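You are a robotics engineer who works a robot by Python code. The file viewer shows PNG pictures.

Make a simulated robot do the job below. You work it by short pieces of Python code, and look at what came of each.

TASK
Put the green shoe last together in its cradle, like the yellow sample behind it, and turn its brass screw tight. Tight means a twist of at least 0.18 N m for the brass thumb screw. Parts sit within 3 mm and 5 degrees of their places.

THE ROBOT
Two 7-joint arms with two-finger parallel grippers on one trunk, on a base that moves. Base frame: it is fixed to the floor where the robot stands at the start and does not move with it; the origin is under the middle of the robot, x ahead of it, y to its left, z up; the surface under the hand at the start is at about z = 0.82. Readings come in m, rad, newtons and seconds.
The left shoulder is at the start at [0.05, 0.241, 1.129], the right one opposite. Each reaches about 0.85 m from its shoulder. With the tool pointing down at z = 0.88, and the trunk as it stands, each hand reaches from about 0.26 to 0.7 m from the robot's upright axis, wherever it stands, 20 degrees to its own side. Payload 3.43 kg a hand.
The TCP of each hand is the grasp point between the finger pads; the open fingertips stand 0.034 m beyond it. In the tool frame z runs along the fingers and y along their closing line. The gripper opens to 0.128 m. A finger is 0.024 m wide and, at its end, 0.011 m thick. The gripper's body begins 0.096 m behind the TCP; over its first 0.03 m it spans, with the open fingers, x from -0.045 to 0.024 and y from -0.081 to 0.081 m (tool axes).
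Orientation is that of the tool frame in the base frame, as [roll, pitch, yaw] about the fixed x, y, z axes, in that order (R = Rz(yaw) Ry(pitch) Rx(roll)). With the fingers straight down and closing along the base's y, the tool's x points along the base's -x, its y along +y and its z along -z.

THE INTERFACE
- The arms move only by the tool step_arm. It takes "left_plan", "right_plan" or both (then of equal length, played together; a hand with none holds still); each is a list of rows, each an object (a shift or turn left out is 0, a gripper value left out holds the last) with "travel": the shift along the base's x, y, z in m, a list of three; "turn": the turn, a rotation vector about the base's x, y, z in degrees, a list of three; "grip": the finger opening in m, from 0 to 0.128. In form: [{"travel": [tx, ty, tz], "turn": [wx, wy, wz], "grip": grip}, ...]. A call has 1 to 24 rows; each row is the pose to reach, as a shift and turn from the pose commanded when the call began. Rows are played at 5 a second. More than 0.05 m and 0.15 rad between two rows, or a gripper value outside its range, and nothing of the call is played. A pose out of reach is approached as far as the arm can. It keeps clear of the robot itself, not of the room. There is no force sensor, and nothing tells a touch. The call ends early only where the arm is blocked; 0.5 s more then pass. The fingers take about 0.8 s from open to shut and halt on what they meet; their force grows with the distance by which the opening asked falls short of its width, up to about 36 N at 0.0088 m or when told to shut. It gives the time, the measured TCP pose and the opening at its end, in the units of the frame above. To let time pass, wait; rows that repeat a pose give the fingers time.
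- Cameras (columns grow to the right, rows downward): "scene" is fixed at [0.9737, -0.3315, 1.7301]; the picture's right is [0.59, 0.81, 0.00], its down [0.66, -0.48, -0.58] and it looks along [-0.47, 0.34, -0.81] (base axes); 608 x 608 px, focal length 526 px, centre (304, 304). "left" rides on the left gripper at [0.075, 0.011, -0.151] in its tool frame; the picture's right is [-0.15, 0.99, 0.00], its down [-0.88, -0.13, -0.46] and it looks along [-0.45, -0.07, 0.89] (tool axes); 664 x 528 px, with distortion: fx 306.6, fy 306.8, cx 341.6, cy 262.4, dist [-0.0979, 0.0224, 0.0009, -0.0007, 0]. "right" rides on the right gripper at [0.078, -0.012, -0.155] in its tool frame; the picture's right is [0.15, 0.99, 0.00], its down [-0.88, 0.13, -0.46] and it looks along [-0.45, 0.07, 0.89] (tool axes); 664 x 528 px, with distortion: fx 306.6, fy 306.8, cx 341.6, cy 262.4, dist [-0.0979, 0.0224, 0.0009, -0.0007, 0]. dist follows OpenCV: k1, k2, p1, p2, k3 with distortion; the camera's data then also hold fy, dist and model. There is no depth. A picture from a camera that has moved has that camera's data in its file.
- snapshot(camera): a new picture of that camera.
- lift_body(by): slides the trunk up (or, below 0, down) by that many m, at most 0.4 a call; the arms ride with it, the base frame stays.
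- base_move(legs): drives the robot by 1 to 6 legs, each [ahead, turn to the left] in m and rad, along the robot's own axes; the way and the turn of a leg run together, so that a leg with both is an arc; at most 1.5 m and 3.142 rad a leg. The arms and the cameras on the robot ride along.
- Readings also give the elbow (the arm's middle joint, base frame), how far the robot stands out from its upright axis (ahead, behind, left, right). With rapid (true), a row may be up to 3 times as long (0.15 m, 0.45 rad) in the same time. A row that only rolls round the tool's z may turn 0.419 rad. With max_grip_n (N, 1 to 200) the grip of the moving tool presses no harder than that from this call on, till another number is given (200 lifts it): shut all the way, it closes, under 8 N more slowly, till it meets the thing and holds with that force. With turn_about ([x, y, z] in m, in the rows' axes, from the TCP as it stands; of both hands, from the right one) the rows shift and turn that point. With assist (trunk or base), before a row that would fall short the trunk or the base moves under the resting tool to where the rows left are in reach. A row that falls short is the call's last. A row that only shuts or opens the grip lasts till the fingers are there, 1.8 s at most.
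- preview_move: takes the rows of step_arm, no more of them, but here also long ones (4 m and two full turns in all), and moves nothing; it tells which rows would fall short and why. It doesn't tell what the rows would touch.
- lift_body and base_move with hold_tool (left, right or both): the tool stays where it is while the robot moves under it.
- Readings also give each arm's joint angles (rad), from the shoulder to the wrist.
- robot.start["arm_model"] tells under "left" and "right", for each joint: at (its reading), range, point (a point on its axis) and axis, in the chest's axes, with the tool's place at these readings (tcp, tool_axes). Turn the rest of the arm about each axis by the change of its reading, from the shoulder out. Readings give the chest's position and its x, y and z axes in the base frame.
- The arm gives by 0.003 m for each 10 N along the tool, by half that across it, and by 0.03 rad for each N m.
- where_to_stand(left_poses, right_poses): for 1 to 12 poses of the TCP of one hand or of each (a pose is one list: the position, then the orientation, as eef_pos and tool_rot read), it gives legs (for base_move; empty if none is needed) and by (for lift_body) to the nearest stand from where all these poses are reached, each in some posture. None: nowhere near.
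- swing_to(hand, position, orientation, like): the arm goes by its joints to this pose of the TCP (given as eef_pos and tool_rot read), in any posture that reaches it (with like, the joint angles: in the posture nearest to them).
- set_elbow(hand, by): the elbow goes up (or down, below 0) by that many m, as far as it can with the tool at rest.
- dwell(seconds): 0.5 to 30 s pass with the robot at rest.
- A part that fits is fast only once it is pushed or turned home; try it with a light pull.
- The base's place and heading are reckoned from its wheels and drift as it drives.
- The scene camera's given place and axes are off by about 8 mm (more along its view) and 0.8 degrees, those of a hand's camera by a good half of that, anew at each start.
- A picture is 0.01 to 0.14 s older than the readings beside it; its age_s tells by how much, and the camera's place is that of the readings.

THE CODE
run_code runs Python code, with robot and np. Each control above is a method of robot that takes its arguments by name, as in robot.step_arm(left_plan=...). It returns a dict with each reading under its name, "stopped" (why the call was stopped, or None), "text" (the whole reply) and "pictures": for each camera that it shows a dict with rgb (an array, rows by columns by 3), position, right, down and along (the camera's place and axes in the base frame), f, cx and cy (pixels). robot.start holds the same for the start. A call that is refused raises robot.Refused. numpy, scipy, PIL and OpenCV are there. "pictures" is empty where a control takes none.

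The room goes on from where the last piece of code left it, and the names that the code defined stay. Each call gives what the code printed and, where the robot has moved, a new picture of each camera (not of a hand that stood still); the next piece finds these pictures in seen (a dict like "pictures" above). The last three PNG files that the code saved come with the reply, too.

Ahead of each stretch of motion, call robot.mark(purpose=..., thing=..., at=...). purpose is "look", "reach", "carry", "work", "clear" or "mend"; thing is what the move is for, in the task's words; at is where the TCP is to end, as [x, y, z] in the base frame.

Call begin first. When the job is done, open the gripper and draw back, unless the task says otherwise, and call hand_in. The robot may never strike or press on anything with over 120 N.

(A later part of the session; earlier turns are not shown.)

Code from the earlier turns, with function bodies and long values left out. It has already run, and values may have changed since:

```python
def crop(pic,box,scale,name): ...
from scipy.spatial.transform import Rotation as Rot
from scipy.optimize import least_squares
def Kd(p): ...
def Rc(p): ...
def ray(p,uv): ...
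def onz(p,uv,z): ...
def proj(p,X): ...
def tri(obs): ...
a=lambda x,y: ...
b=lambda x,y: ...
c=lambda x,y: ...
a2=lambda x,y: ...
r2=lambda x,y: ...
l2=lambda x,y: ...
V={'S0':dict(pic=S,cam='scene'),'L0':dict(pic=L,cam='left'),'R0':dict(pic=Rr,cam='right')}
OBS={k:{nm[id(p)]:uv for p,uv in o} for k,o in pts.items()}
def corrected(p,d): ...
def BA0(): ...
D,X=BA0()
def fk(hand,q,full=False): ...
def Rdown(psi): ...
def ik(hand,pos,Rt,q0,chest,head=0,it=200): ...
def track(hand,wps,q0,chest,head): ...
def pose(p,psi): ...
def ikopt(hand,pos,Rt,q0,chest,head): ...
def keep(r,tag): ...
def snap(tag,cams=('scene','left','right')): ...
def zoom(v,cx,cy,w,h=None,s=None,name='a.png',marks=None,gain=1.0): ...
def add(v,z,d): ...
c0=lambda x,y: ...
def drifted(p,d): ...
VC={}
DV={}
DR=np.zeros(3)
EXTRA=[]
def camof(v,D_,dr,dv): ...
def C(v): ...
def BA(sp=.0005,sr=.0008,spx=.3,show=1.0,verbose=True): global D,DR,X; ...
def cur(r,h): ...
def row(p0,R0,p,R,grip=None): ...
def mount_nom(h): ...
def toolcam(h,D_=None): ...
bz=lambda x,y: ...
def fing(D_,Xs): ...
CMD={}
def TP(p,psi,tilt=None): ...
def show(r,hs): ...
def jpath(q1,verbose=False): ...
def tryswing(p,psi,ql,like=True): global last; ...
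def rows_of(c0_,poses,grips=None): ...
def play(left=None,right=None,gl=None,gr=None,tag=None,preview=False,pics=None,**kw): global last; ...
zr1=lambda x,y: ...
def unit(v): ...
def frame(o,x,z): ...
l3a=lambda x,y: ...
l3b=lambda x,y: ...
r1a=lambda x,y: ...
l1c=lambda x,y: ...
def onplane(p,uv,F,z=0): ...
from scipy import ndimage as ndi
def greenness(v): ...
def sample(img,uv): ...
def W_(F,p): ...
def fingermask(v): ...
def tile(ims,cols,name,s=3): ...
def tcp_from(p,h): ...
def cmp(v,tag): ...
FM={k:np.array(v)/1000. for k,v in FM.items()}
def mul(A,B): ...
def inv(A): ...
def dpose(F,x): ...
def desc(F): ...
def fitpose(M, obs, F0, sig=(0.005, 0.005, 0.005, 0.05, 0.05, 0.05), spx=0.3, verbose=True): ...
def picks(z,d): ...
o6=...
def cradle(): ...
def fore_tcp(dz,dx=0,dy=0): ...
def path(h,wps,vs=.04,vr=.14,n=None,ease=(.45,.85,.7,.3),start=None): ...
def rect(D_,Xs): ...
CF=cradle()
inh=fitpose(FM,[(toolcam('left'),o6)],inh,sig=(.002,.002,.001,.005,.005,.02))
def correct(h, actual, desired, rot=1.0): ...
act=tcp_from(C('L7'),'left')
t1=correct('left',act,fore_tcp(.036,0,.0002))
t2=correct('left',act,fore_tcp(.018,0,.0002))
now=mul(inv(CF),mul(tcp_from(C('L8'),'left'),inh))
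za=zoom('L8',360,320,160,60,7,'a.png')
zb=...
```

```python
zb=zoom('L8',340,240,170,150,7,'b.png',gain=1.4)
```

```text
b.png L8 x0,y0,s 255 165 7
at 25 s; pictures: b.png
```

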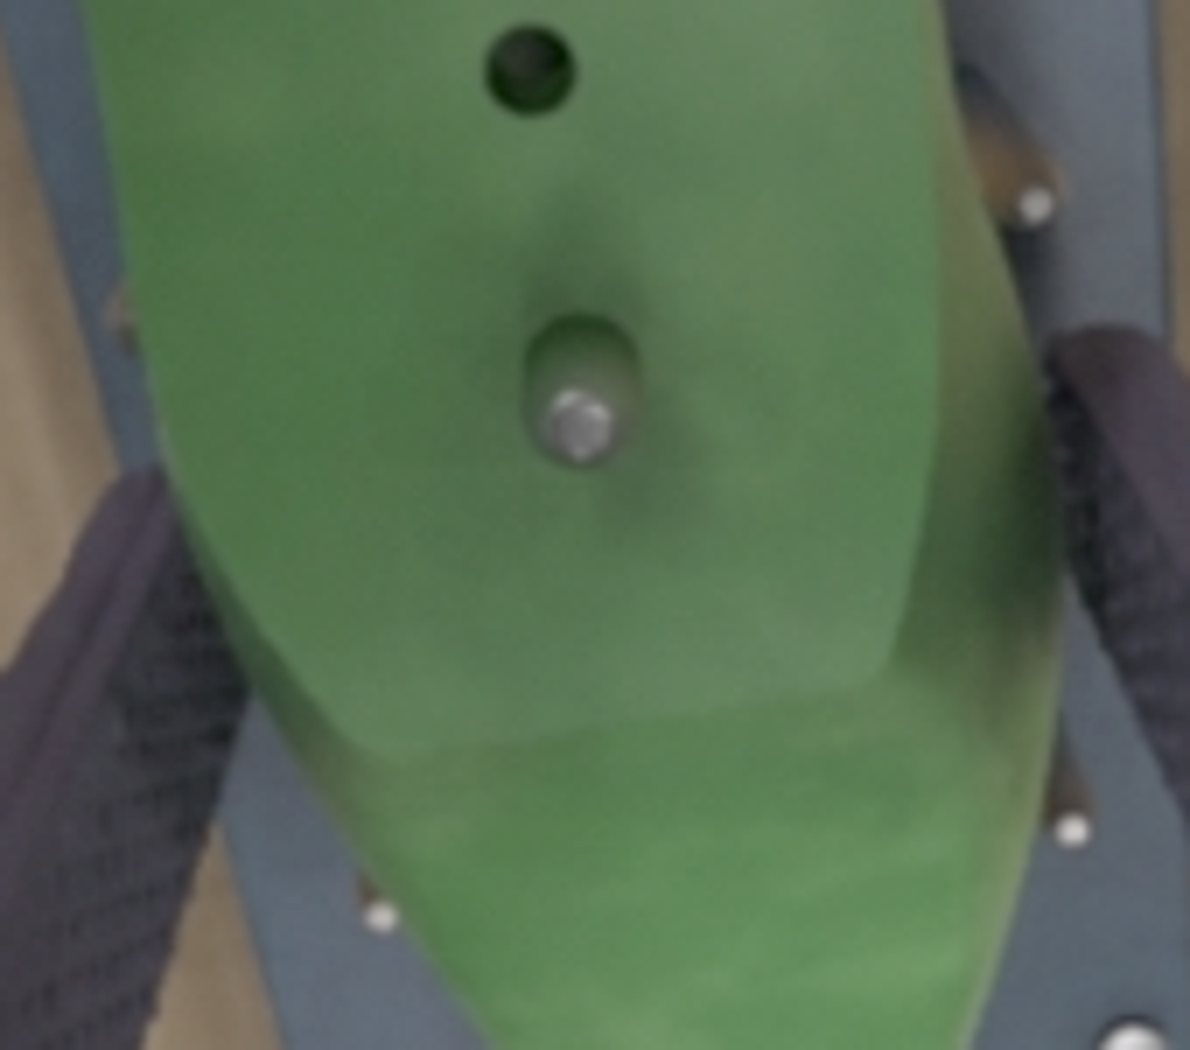

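```python
def reg(v,o,Xs=None,sp=.0006,sr=.0009,spx=.3):
    Xs=Xs or X; P3=np.array([Xs[k] for k in o]); uv=np.array(list(o.values()))
    f=lambda d:np.r_[d/np.array([sp]*3+[sr]*3),((proj(camof(v,D,DR,d),P3)-uv)/spx).ravel()]
    s=least_squares(f,np.zeros(6),x_scale=.001,loss='soft_l1',f_scale=2.5); DV[v]=s.x; VC[v]=camof(v,D,DR,s.x)
    print('reg',v,(s.x[:3]*1000).round(2),np.degrees(s.x[3:]).round(2),'rms',(np.sqrt(np.mean(s.fun[6:]**2))*spx).round(2))
o8={**picks(za,dict(bolt_near_toe=(207,282),bolt_far_toe=(956,179))),**picks(zb,dict(pin_f2=(1036,205),pin_f1=(1072,829),pin_n1=(380,916)))}
reg('L8',o8)
act=tcp_from(C('L8'),'left'); now=mul(inv(CF),mul(act,inh)); print(desc(now)); print('toe',W_(now,[.1383,.003,-.055])*1000,'ball',W_(now,[.058,0,-.06])*1000)
t1=correct('left',act,fore_tcp(.014,0,.0002),rot=.5); t2=correct('left',act,fore_tcp(.000,0,.0002),rot=.5)
print(t1[0]-CMD['left'][0])
r=play(left=path('left',[t1,t2],vs=.005),tag='9'); cmp('L9','9')
now=mul(inv(CF),mul(tcp_from(C('L9'),'left'),inh)); print(desc(now))
zb=zoom('L9',340,225,200,250,5,'b.png',gain=1.3,marks=[(proj(C('L9'),[X[k] for k in X if k[:3] in('bol','pin')]),(255,0,0)),(np.array(list(o6.values())),(0,0,255))])
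```

```text
reg L8 [-0.38 -0.41 -0.67] [-0.02  0.02 -0.03] rms 0.31
[-153.33   -0.15   99.51] rot [0.18 0.26 0.04]
toe [-15.2829   3.1129  43.8837] ball [-95.6031   0.0758  39.2433]
[ 0.0002  0.0009 -0.0043]
left t 26.1 pos [0.393  0.3255 0.8808] err mm [ 0.9 -1.   6.4] rot err deg [ 0.16 -0.17  0.09] grip 0.0817 q [ 1.87  0.49 -1.95  2.01 -1.42  1.25  2.7 ]
L9 pic [ 1.4 -2.   6.2] [ 0.12 -0.1   0.09]
L9 BA [ 1.4 -2.   6.2] [ 0.12 -0.1   0.09]
L9 read [ 0.9 -1.   6.4] [ 0.16 -0.17  0.09]
[-152.16   -0.     87.66] rot [ 0.35 -0.01  0.03]
b.png L9 x0,y0,s 240 100 5
at 26 s; pictures: scene, left, b.png
```

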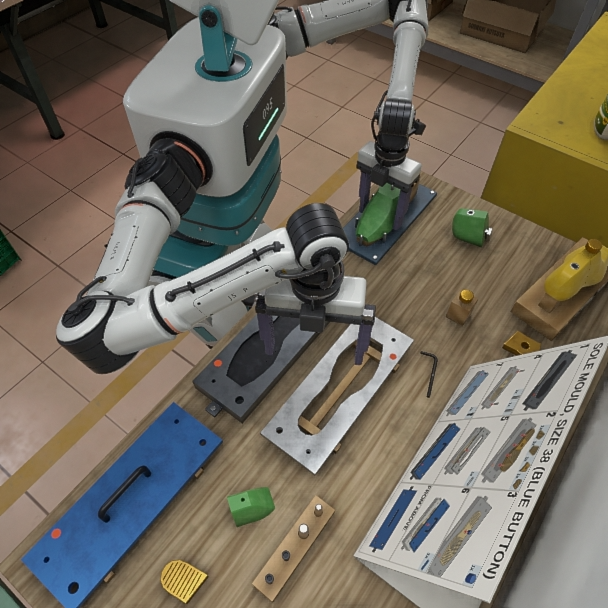

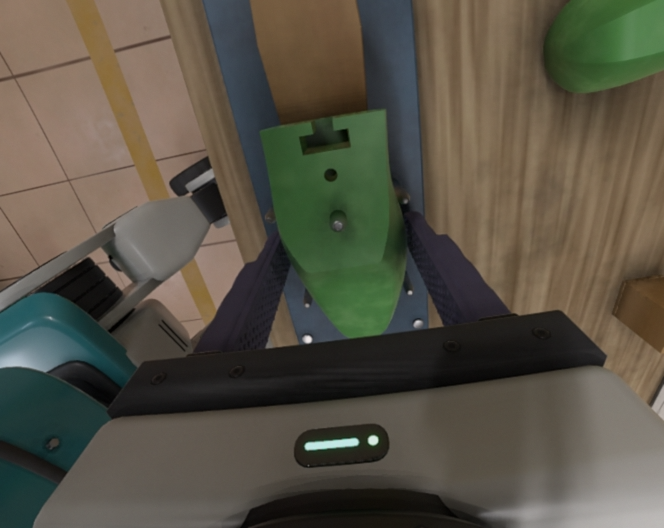

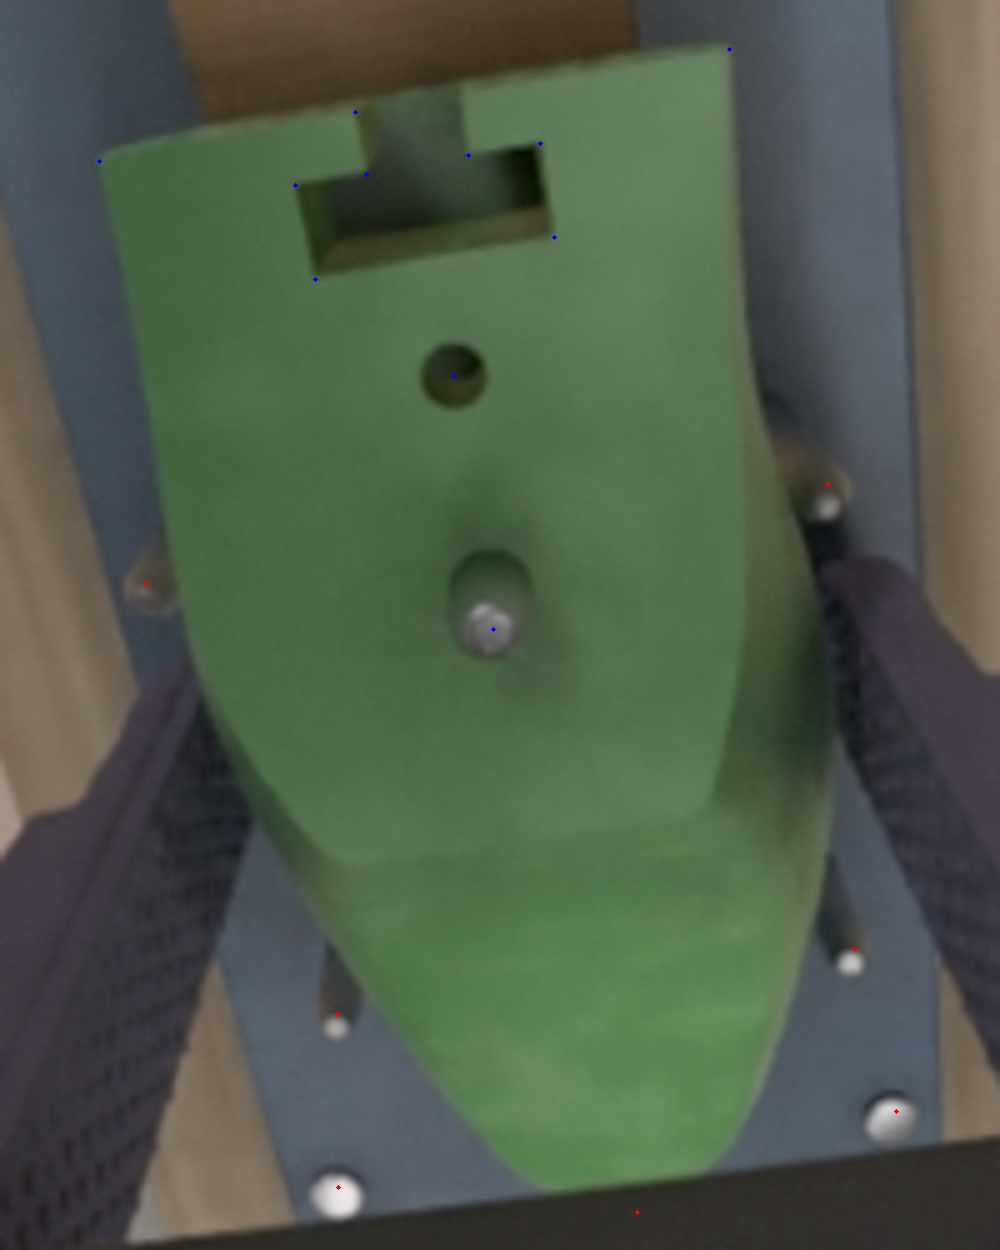

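```python
o9=picks(zb,dict(bolt_near_toe=(337,1195),bolt_far_toe=(891,1119),pin_f2=(827,505),pin_f1=(850,962),pin_n1=(336,1027),pin_n2=(146,600)))
reg('L9',o9,sp=.001,sr=.002)
act=tcp_from(C('L9'),'left'); now=mul(inv(CF),mul(act,inh)); print(desc(now)); cmp('L9','9')
snap('9',('scene',))
za=zoom('S9',385,215,90,100,11,'a.png',gain=1.4)
zb0=zoom('S0',385,215,90,100,11,'b.png',gain=1.4)
print(V['S9']['pic']['position'])
```

```text
reg L9 [-0.17 -2.03 -0.93] [-0.04  0.11 -0.09] rms 0.21
[-154.27    0.34   87.57] rot [ 0.39 -0.06  0.15]
L9 pic [ 1.4 -2.   6.2] [ 0.12 -0.1   0.09]
L9 BA [1.3 0.1 6.2] [ 0.08 -0.16  0.21]
L9 read [ 0.9 -1.   6.4] [ 0.16 -0.17  0.09]
a.png S9 x0,y0,s 340 165 11
b.png S0 x0,y0,s 340 165 11
[ 0.9736 -0.3314  1.7301]
at 26 s; pictures: a.png, b.png
```

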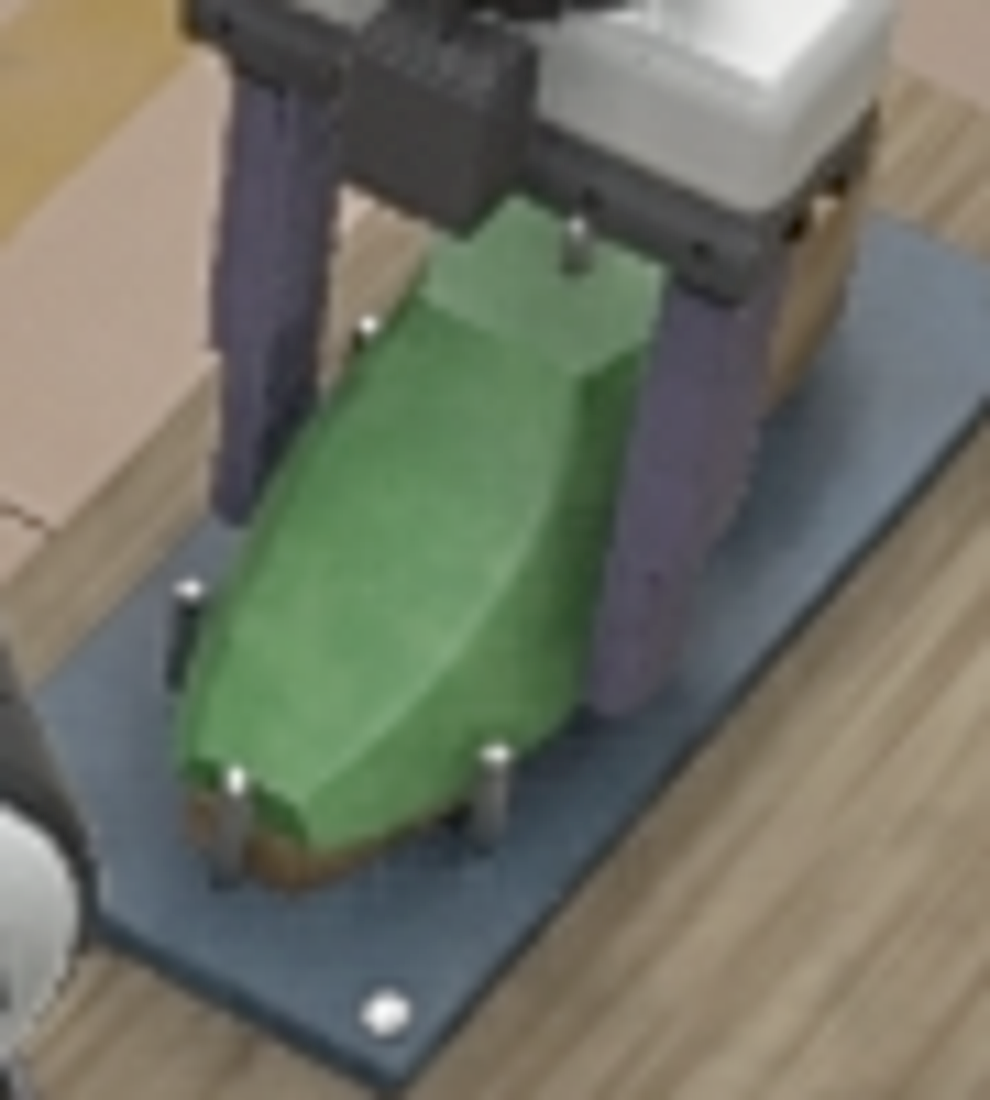

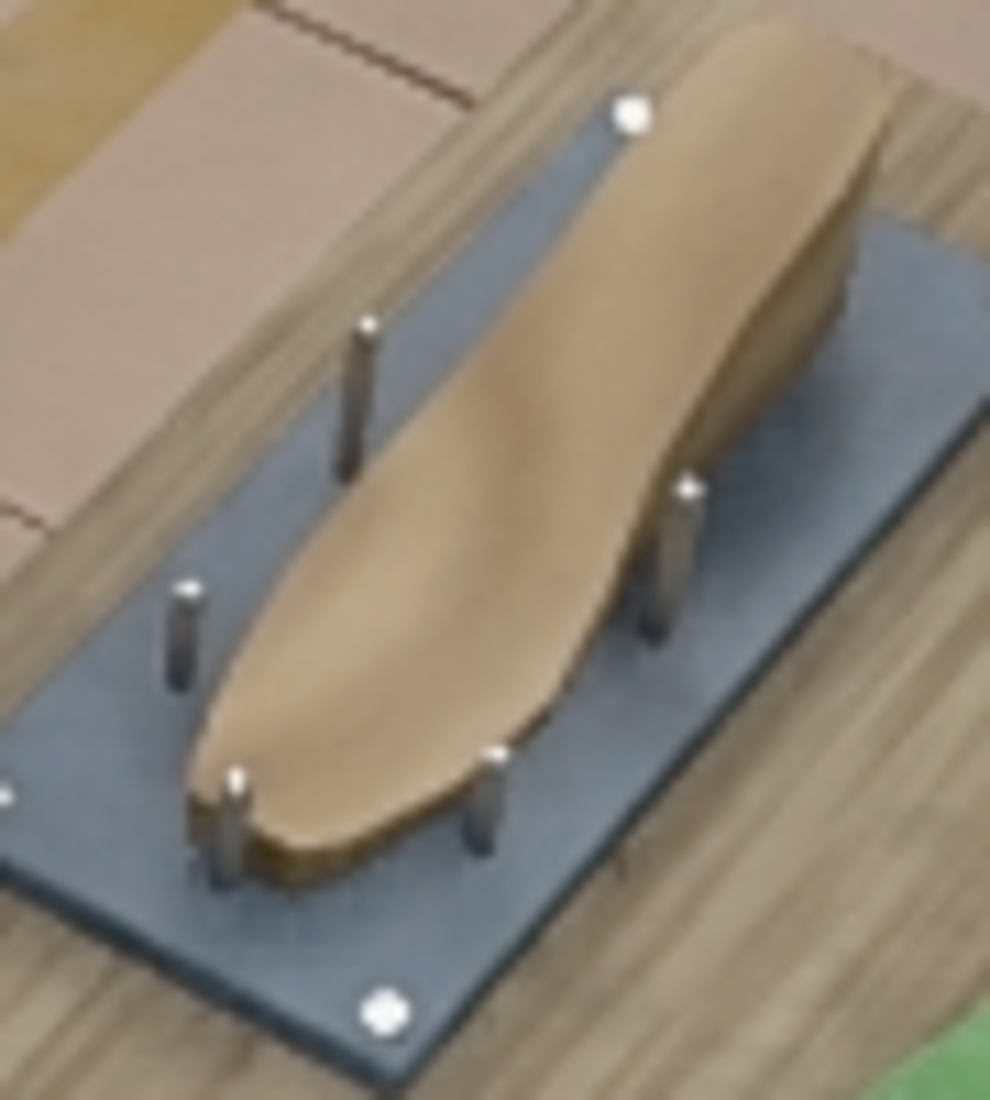

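```python
FC=mul(CF,now)
xh=(X['h_cR']+X['h_cL'])/2-X['thimble']; yh=unit(X['h_cL']-X['h_cR']); yh[2]=0
zh=unit(np.cross(xh+[0,0,.0005],yh)); HF=frame((X['h_cR']+X['h_cL'])/2,unit(xh)+np.cross(yh,zh),zh); print(HF,np.degrees(np.arccos(zh[2])))
print('thimble',HF[1].T@(X['thimble']-HF[0]),np.linalg.norm(X['h_cR']-X['h_cL']))
def hull(F,gx,gy,gz,views,fill=None,table=True,thr=.07):
    G=np.stack(np.meshgrid(gx,gy,gz,indexing='ij'),-1).reshape(-1,3)/1000; Wd=W_(F,G); occ=Wd[:,2]>(.8195 if table else 0)
    for v in views:
        g=greenness(v); m=g>thr; g=np.where(ndi.binary_fill_holes(ndi.binary_closing(m,iterations=2))&~m&ndi.binary_erosion(ndi.binary_fill_holes(ndi.binary_closing(m,iterations=2)),iterations=1),.2,g)
        if v[0]!='S': g=np.where(fingermask(v),.2,g)
        idx=np.nonzero(occ)[0]; u=proj(C(v),Wd[idx]); ok=sample(g,u)>thr
        if v[0]!='S': ok|=(u[:,0]<0)|(u[:,0]>663)|(u[:,1]<0)|(u[:,1]>(366-.105*(u[:,0]-130)-3 if v[0]=='L' else 331+.09*(u[:,0]-100)-3))
        occ[idx[~ok]]=False
    return occ.reshape(len(gx),len(gy),len(gz))
def hullrep(H,gx,gy,gz,step=5):
    for i in range(0,len(gx),step):
        s_=H[i]
        if s_.any():
            yy=gy[s_.any(1)]; print(gx[i],yy.min(),yy.max(),round(yy.max()-yy.min(),1),(yy.max()+yy.min())/2,'z at ext',gz[s_[s_.any(1)][0]].mean().round(),gz[s_[s_.any(1)][-1]].mean().round(),'z',gz[s_.any(0)].min(),gz[s_.any(0)].max())
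gx,gy,gz=np.arange(-90,10,1.),np.arange(-40,40,.5),np.arange(-85,8,1.)
HH=hull(HF,gx,gy,gz,('S0','L0','L1','R0','R1','L3','L7','L8','L9')); hullrep(HH,gx,gy,gz)
tile([HH[x+90].T[::-1,::2].astype(np.uint8)*255 for x in (-70,-60,-50,-40,-30,-20,-10,-3)]+[HH.any(1).T[::-1].astype(np.uint8)*255],3,'a.png')
```

```text
(array([0.5613, 0.4835, 0.8931]), array([[ 0.8705, -0.4437, -0.2128],
       [ 0.4317,  0.8962, -0.1026],
       [ 0.2363, -0.0026,  0.9717]])) 13.666762742557161
thimble [-0.0347 -0.0004  0.0005] 0.023136713854772596
-70.0 -18.0 12.5 30.5 -2.75 z at ext -35.0 -46.0 z -58.0 -14.0
-65.0 -21.5 20.5 42.0 -0.5 z at ext -45.0 -52.0 z -59.0 1.0
-60.0 -25.0 24.5 49.5 -0.25 z at ext -52.0 -50.0 z -61.0 7.0
-55.0 -27.0 26.5 53.5 -0.25 z at ext -52.0 -50.0 z -62.0 7.0
-50.0 -28.0 27.5 55.5 -0.25 z at ext -54.0 -52.0 z -63.0 7.0
-45.0 -29.0 28.0 57.0 -0.5 z at ext -56.0 -53.0 z -64.0 7.0
-40.0 -29.0 28.5 57.5 -0.25 z at ext -56.0 -54.0 z -66.0 7.0
-35.0 -30.0 28.5 58.5 -0.75 z at ext -58.0 -53.0 z -67.0 7.0
-30.0 -30.0 28.5 58.5 -0.75 z at ext -58.0 -54.0 z -68.0 7.0
-25.0 -30.0 28.5 58.5 -0.75 z at ext -59.0 -58.0 z -69.0 7.0
-20.0 -29.5 28.0 57.5 -0.75 z at ext -60.0 -58.0 z -70.0 7.0
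-15.0 -36.0 28.0 64.0 -4.0 z at ext 4.0 -67.0 z -72.0 7.0
-10.0 -29.0 28.0 57.0 -0.5 z at ext -63.0 -73.0 z -73.0 7.0
-5.0 -29.0 26.5 55.5 -1.25 z at ext -65.0 -60.0 z -74.0 7.0
0.0 -27.5 13.5 41.0 -7.0 z at ext -60.0 -40.0 z -66.0 0.0
at 26 s; pictures: a.png
```

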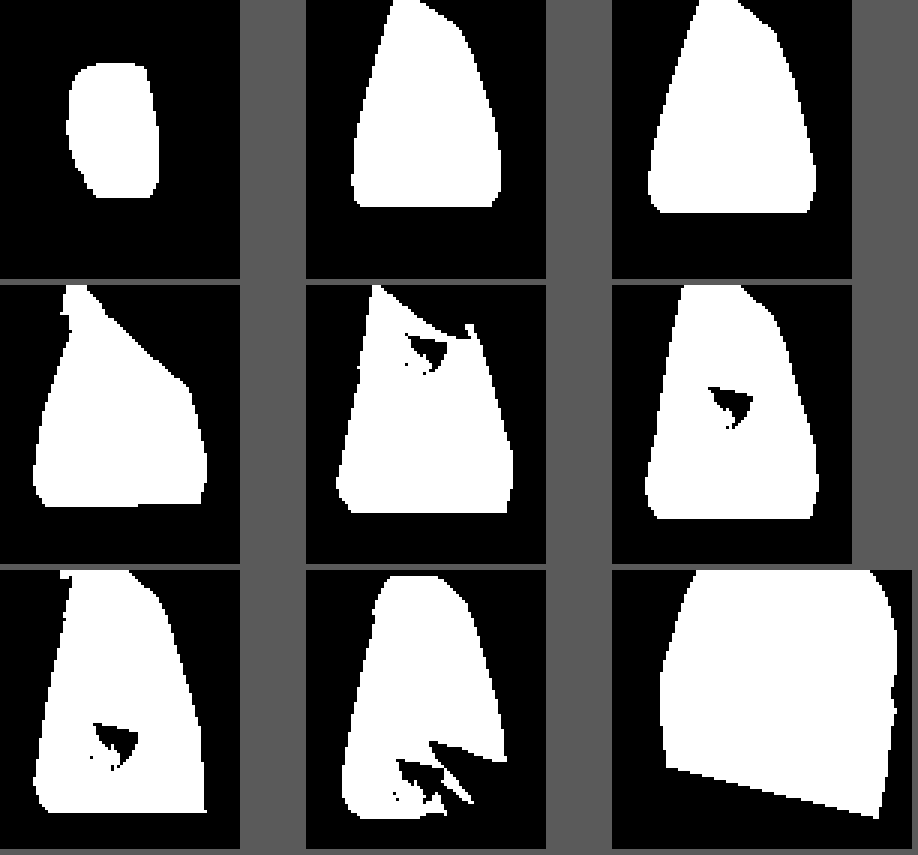

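```python
Rh=np.diag([1.,-1,-1])  # tool in heel frame: camera on the key side
robot.mark(purpose='clear',thing='fore part of the green shoe last',at=[0.393,0.325,0.97])
e0=(CMD['left'][0]+[0,0,.006],CMD['left'][1])
r=play(left=[e0,e0],gl=[0,.100])
robot.mark(purpose='reach',thing='heel part of the green shoe last',at=[float(x) for x in W_(HF,[-.03,0,-.027])])
pre=(W_(HF,[-.030,-.0005,.055]),HF[1]@Rh); print(pre[0])
w1=(e0[0]+[0,0,.06],e0[1]); w2=TP((.42,.36,.985),445)
pl=path('left',[w1,w2,pre]); print(len(pl))
r=play(left=pl,gl=[.1]*6+[.085],tag='10'); cmp('L10','10')
```

```text
left t 27.0 pos [0.3922 0.3271 0.8797] err mm [ 0.1  0.6 -0.7] rot err deg [ 0.16 -0.17  0.09] grip 0.0997 q [ 1.88  0.5  -1.95  2.02 -1.43  1.25  2.7 ]
[0.5237 0.4644 0.9395]
14
left t 30.3 pos [0.5231 0.4665 0.9396] err mm [-0.6  2.1  0.1] rot err deg [ 0.22 -0.05  0.25] grip 0.0846 q [ 1.81  0.51 -1.79  1.51 -1.53  1.32  0.87]
L10 pic [-0.6 -0.5 -0.2] [ 0.08 -0.06  0.27]
L10 BA [-0.6 -0.5 -0.2] [ 0.08 -0.06  0.27]
L10 read [-0.6  2.1  0.1] [ 0.22 -0.05  0.25]
at 30 s; pictures: scene, left
```

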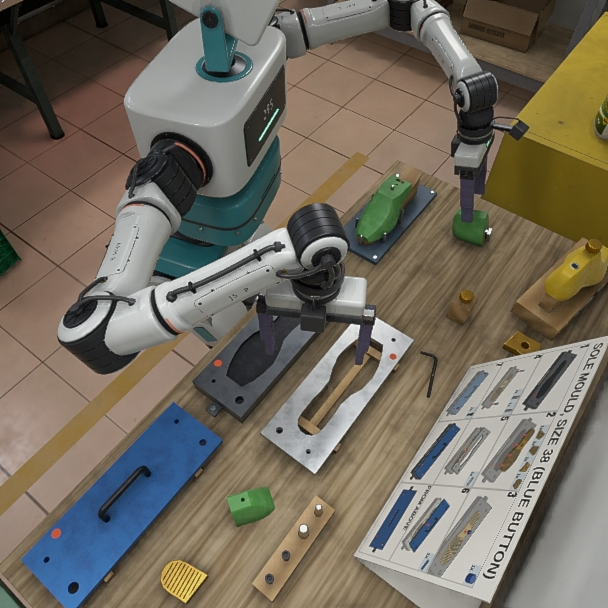

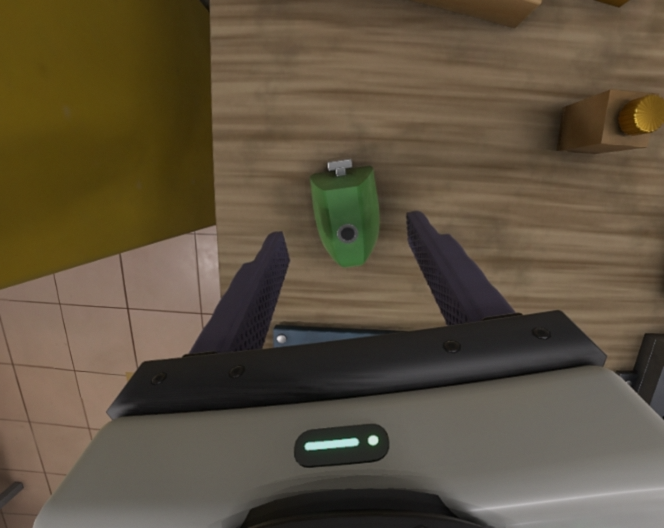

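```python
za=zoom('L10',346,210,90,120,9,'a.png',gain=1.3,marks=[(proj(C('L10'),[X[k] for k in ('thimble','h_cL','h_cR')]),(255,0,0))])
zb=zoom('S0',482,228,30,36,28,'b.png',gain=1.2)
zc=zoom('L10',340,176,50,50,20,'c.png',gain=1.3)
```

```text
a.png L10 x0,y0,s 301 150 9
b.png S0 x0,y0,s 467 210 28
c.png L10 x0,y0,s 315 151 20
at 30 s; pictures: a.png, b.png, c.png
```

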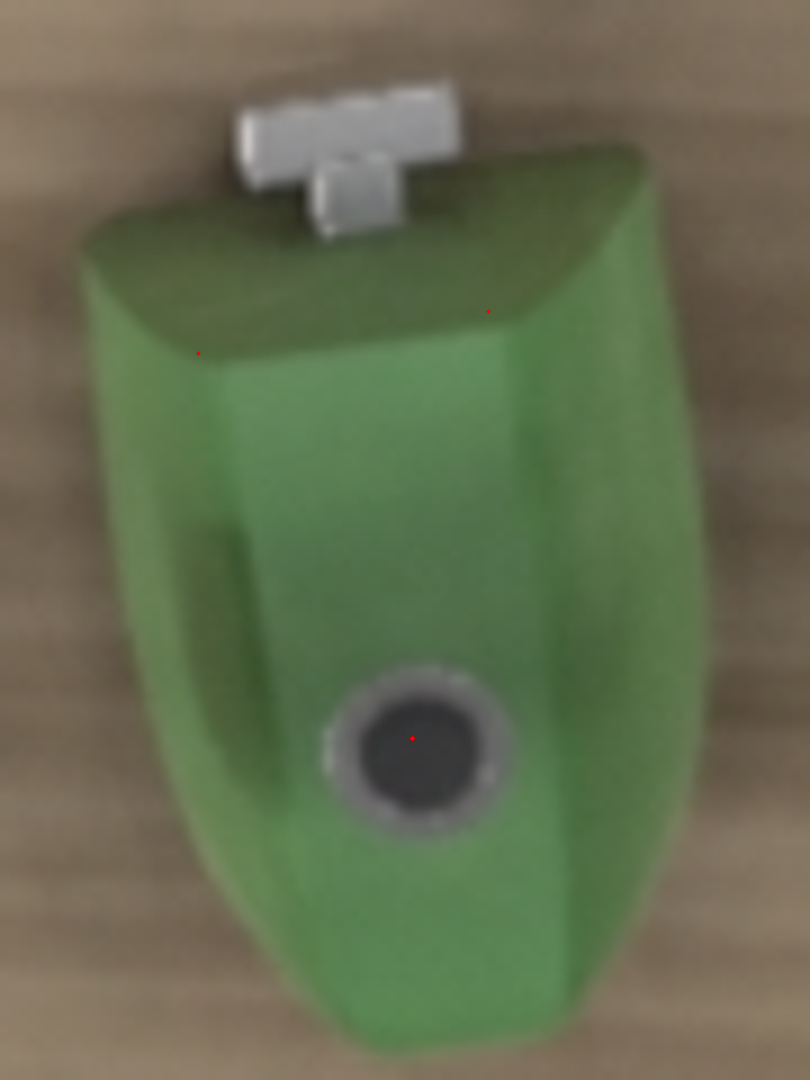

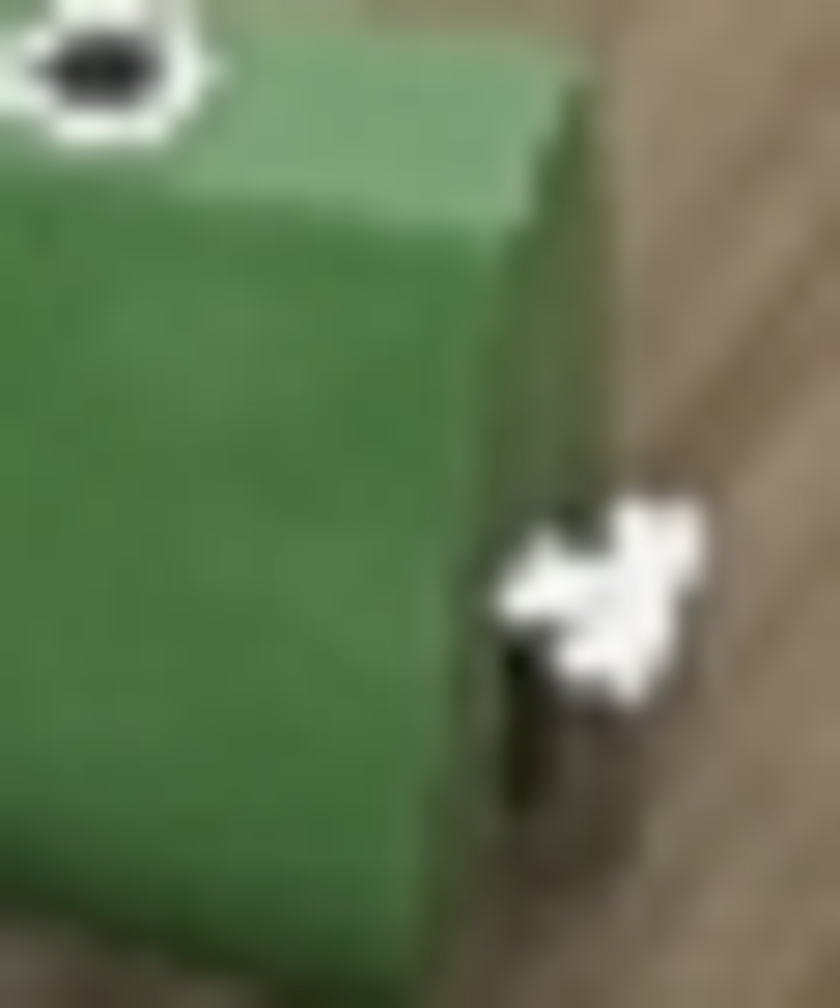

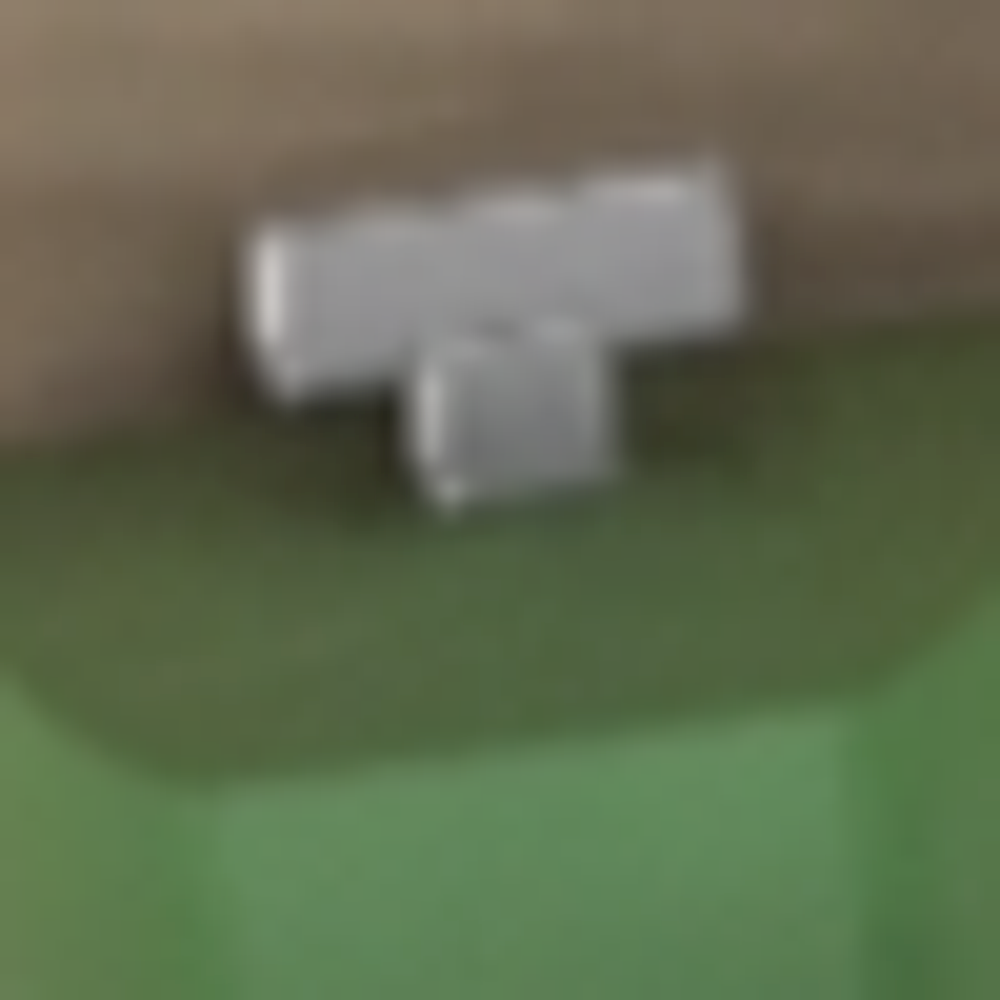

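```python
add('L10',za,dict(thimble=(420,753),h_cL=(205,367),h_cR=(512,326)))
add('L10',zc,dict(k_c=(494,274),k_fL=(243,227),k_fR=(730,155),k_rL=(270,405),k_rR=(750,327),k_n=(518,500)))
add('S0',zb,dict(k_c=(632,598),k_n=(512,570)))
zd=zoom('L10',283,338,40,30,20,'a.png'); ze=zoom('L10',612,120,104,80,10,'b.png',gain=1.3)
print(tri([(C('S0'),OBS['k_c']['S0']),(C('L10'),OBS['k_c']['L10'])]), HF[1].T@(tri([(C('S0'),OBS['k_c']['S0']),(C('L10'),OBS['k_c']['L10'])])[0]-HF[0]))
reg('L10',{k:OBS[k]['L10'] for k in ('thimble','h_cL','h_cR')})
for k in ('h_cL','h_cR','thimble'): print(k,onplane(C('L10'),OBS[k]['L10'],HF,0)*1000)
for k in ('k_c','k_fL','k_fR','k_rL','k_rR','k_n'): print(k,onplane(C('L10'),OBS[k]['L10'],HF,-.042)*1000)
```

```text
a.png L10 x0,y0,s 263 323 20
b.png L10 x0,y0,s 560 80 10
(array([0.5789, 0.4907, 0.8508]), [array([-0.3, -0.1]), array([-0.2, -0.8])]) [ 0.0084 -0.0013 -0.0456]
reg L10 [-0.74 -1.09  0.16] [ 0.02 -0.02 -0.01] rms 0.63
h_cL [ 0.1579 11.8638  0.    ]
h_cR [ -0.2964 -12.5889   0.    ]
thimble [-34.9814  -0.1867   0.    ]
k_c [  9.6043  -0.7616 -42.    ]
k_fL [ 13.0576   9.1024 -42.    ]
k_fR [ 12.8697 -11.0198 -42.    ]
k_rL [  5.7552   9.2434 -42.    ]
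k_rR [  5.8846 -10.8584 -42.    ]
k_n [  0.3007  -0.3044 -42.    ]
at 30 s; pictures: a.png, b.png
```

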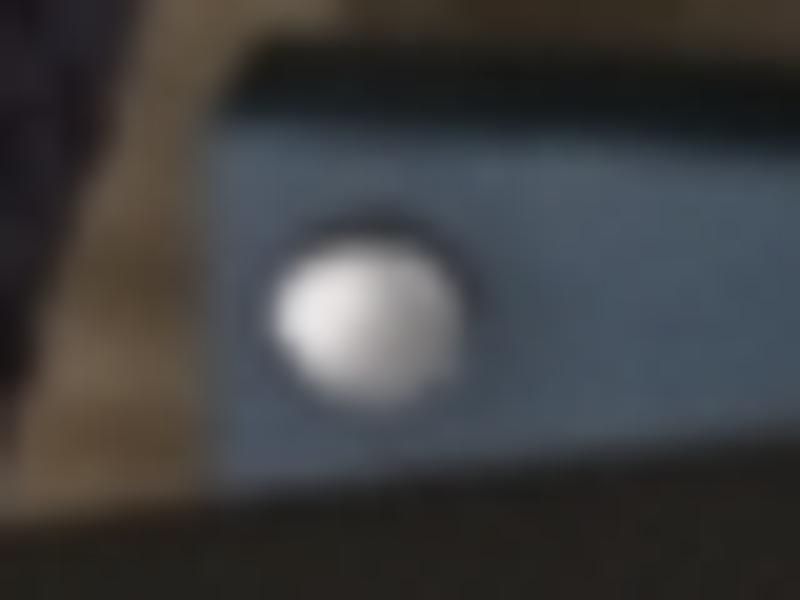

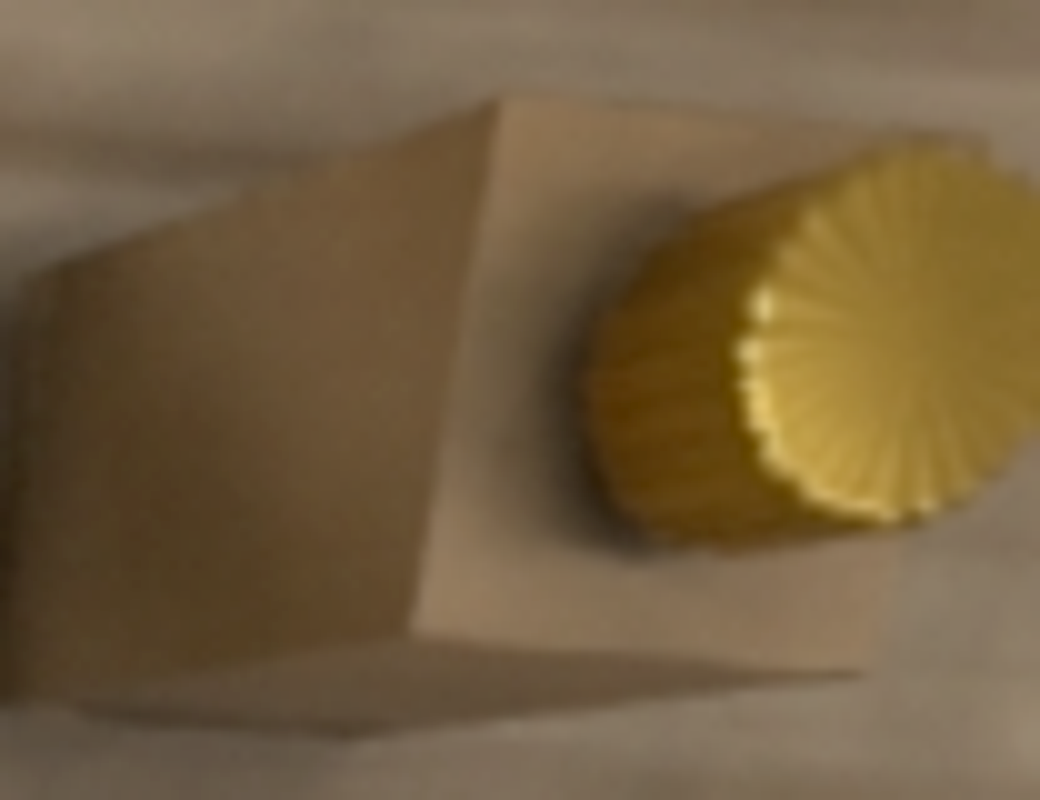

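```python
add('L10',zd,dict(bolt_far_heel=(370,324))); add('L10',ze,dict(scr_top=(912,330)))
act=tcp_from(C('L10'),'left'); cmp('L10','10')
gp=(W_(HF,[-.029,-.0007,-.0262]),HF[1]@Rh)
r=play(left=path('left',[gp],vs=.025),gl=.078,tag='11'); cmp('L11','11')
za=zoom('L11',346,205,150,180,6,'a.png',gain=1.3,marks=[(proj(C('L11'),[X[k] for k in ('thimble','h_cL','h_cR')]),(255,0,0))])
```

```text
L10 pic [-0.6 -0.5 -0.2] [ 0.08 -0.06  0.27]
L10 BA [ 0.2  0.6 -0.6] [ 0.11 -0.08  0.27]
L10 read [-0.6  2.1  0.1] [ 0.22 -0.05  0.25]
left t 31.8 pos [0.5417 0.4748 0.8612] err mm [-0.3  1.8  0.4] rot err deg [ 0.22 -0.05  0.14] grip 0.0776 q [ 1.67  0.44 -1.86  1.4  -1.62  1.19  0.85]
L11 pic [ 1.2 -0.7  1.2] [ 0.13 -0.06  0.27]
L11 BA [ 1.2 -0.7  1.2] [ 0.13 -0.06  0.27]
L11 read [-0.3  1.8  0.4] [ 0.22 -0.05  0.14]
a.png L11 x0,y0,s 271 115 6
at 32 s; pictures: scene, left, a.png
```

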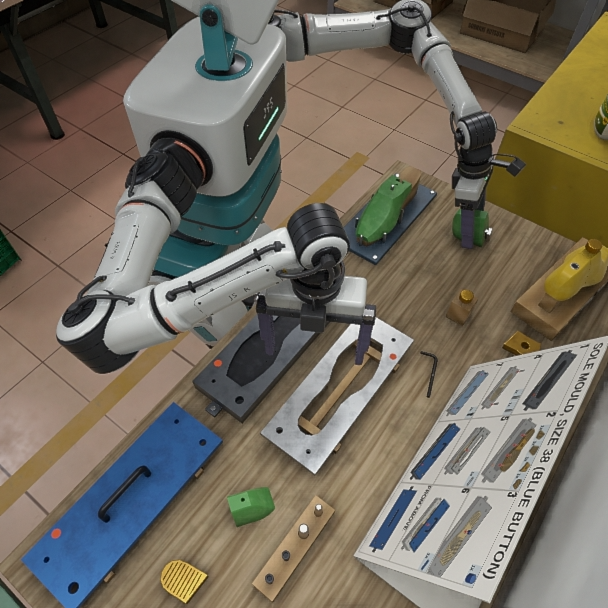

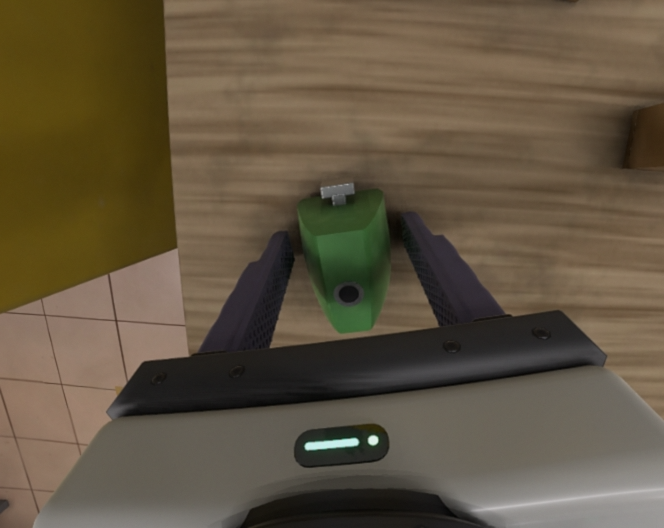

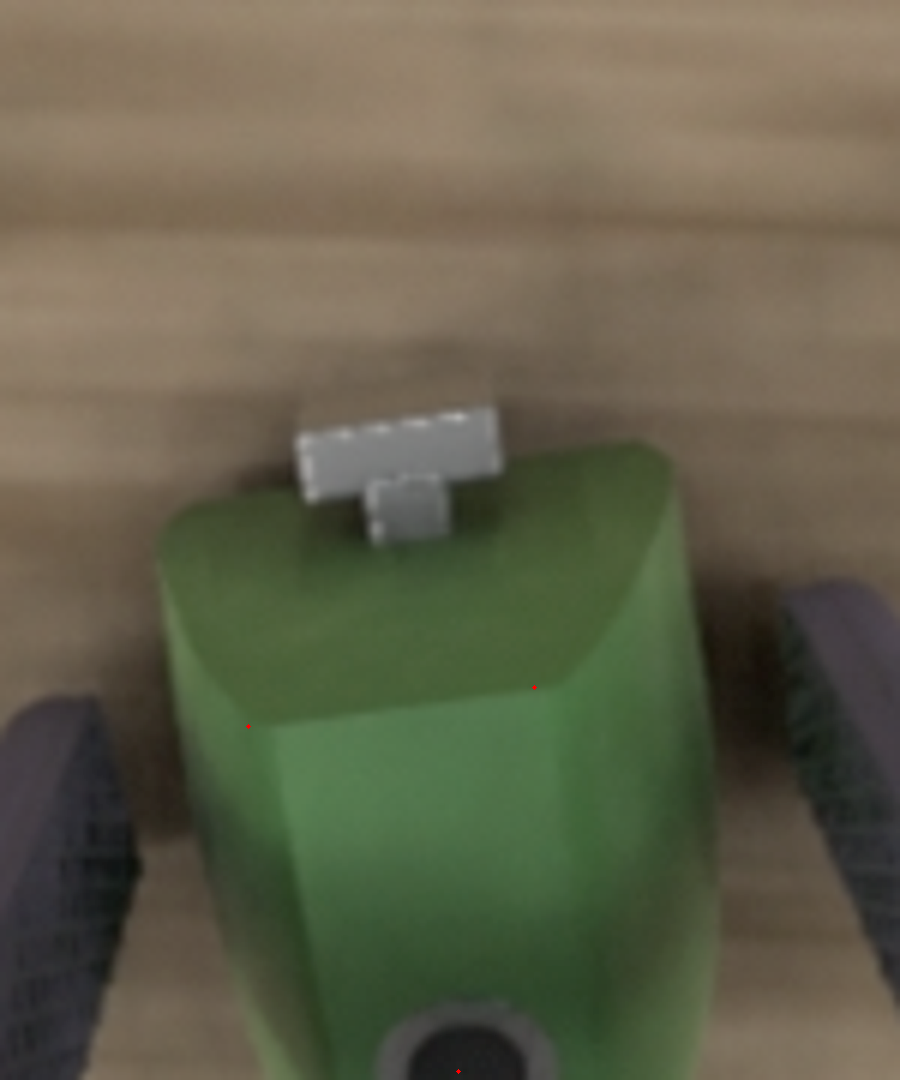

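```python
z11=zoom('L11',343,250,110,170,7,'a.png',gain=1.4)
z11k=zoom('L11',338,192,50,44,20,'b.png',gain=1.3)
r=play(left=[CMD['left']],gl=0.0)
robot.mark(purpose='carry',thing='heel part of the green shoe last',at=[0.364,0.431,0.925])
up=(CMD['left'][0]+[-.012,-.005,.07],CMD['left'][1])
r=play(left=path('left',[up],vs=.03),tag='12')
z12=zoom('L12',343,250,110,170,7,'c.png',gain=1.4)
```

```text
a.png L11 x0,y0,s 288 165 7
b.png L11 x0,y0,s 313 170 20
left t 33.0 pos [0.5417 0.4747 0.8613] err mm [-0.3  1.7  0.5] rot err deg [ 0.22 -0.05  0.14] grip 0.0577 q [ 1.67  0.44 -1.86  1.4  -1.62  1.19  0.85]
left t 34.4 pos [0.5296 0.4689 0.9291] err mm [-0.4  0.9 -1.7] rot err deg [ 0.22 -0.05  0.14] grip 0.0577 q [ 1.78  0.49 -1.8   1.48 -1.55  1.31  0.86]
c.png L12 x0,y0,s 288 165 7
at 34 s; pictures: scene, left, a.png, b.png, c.png
```

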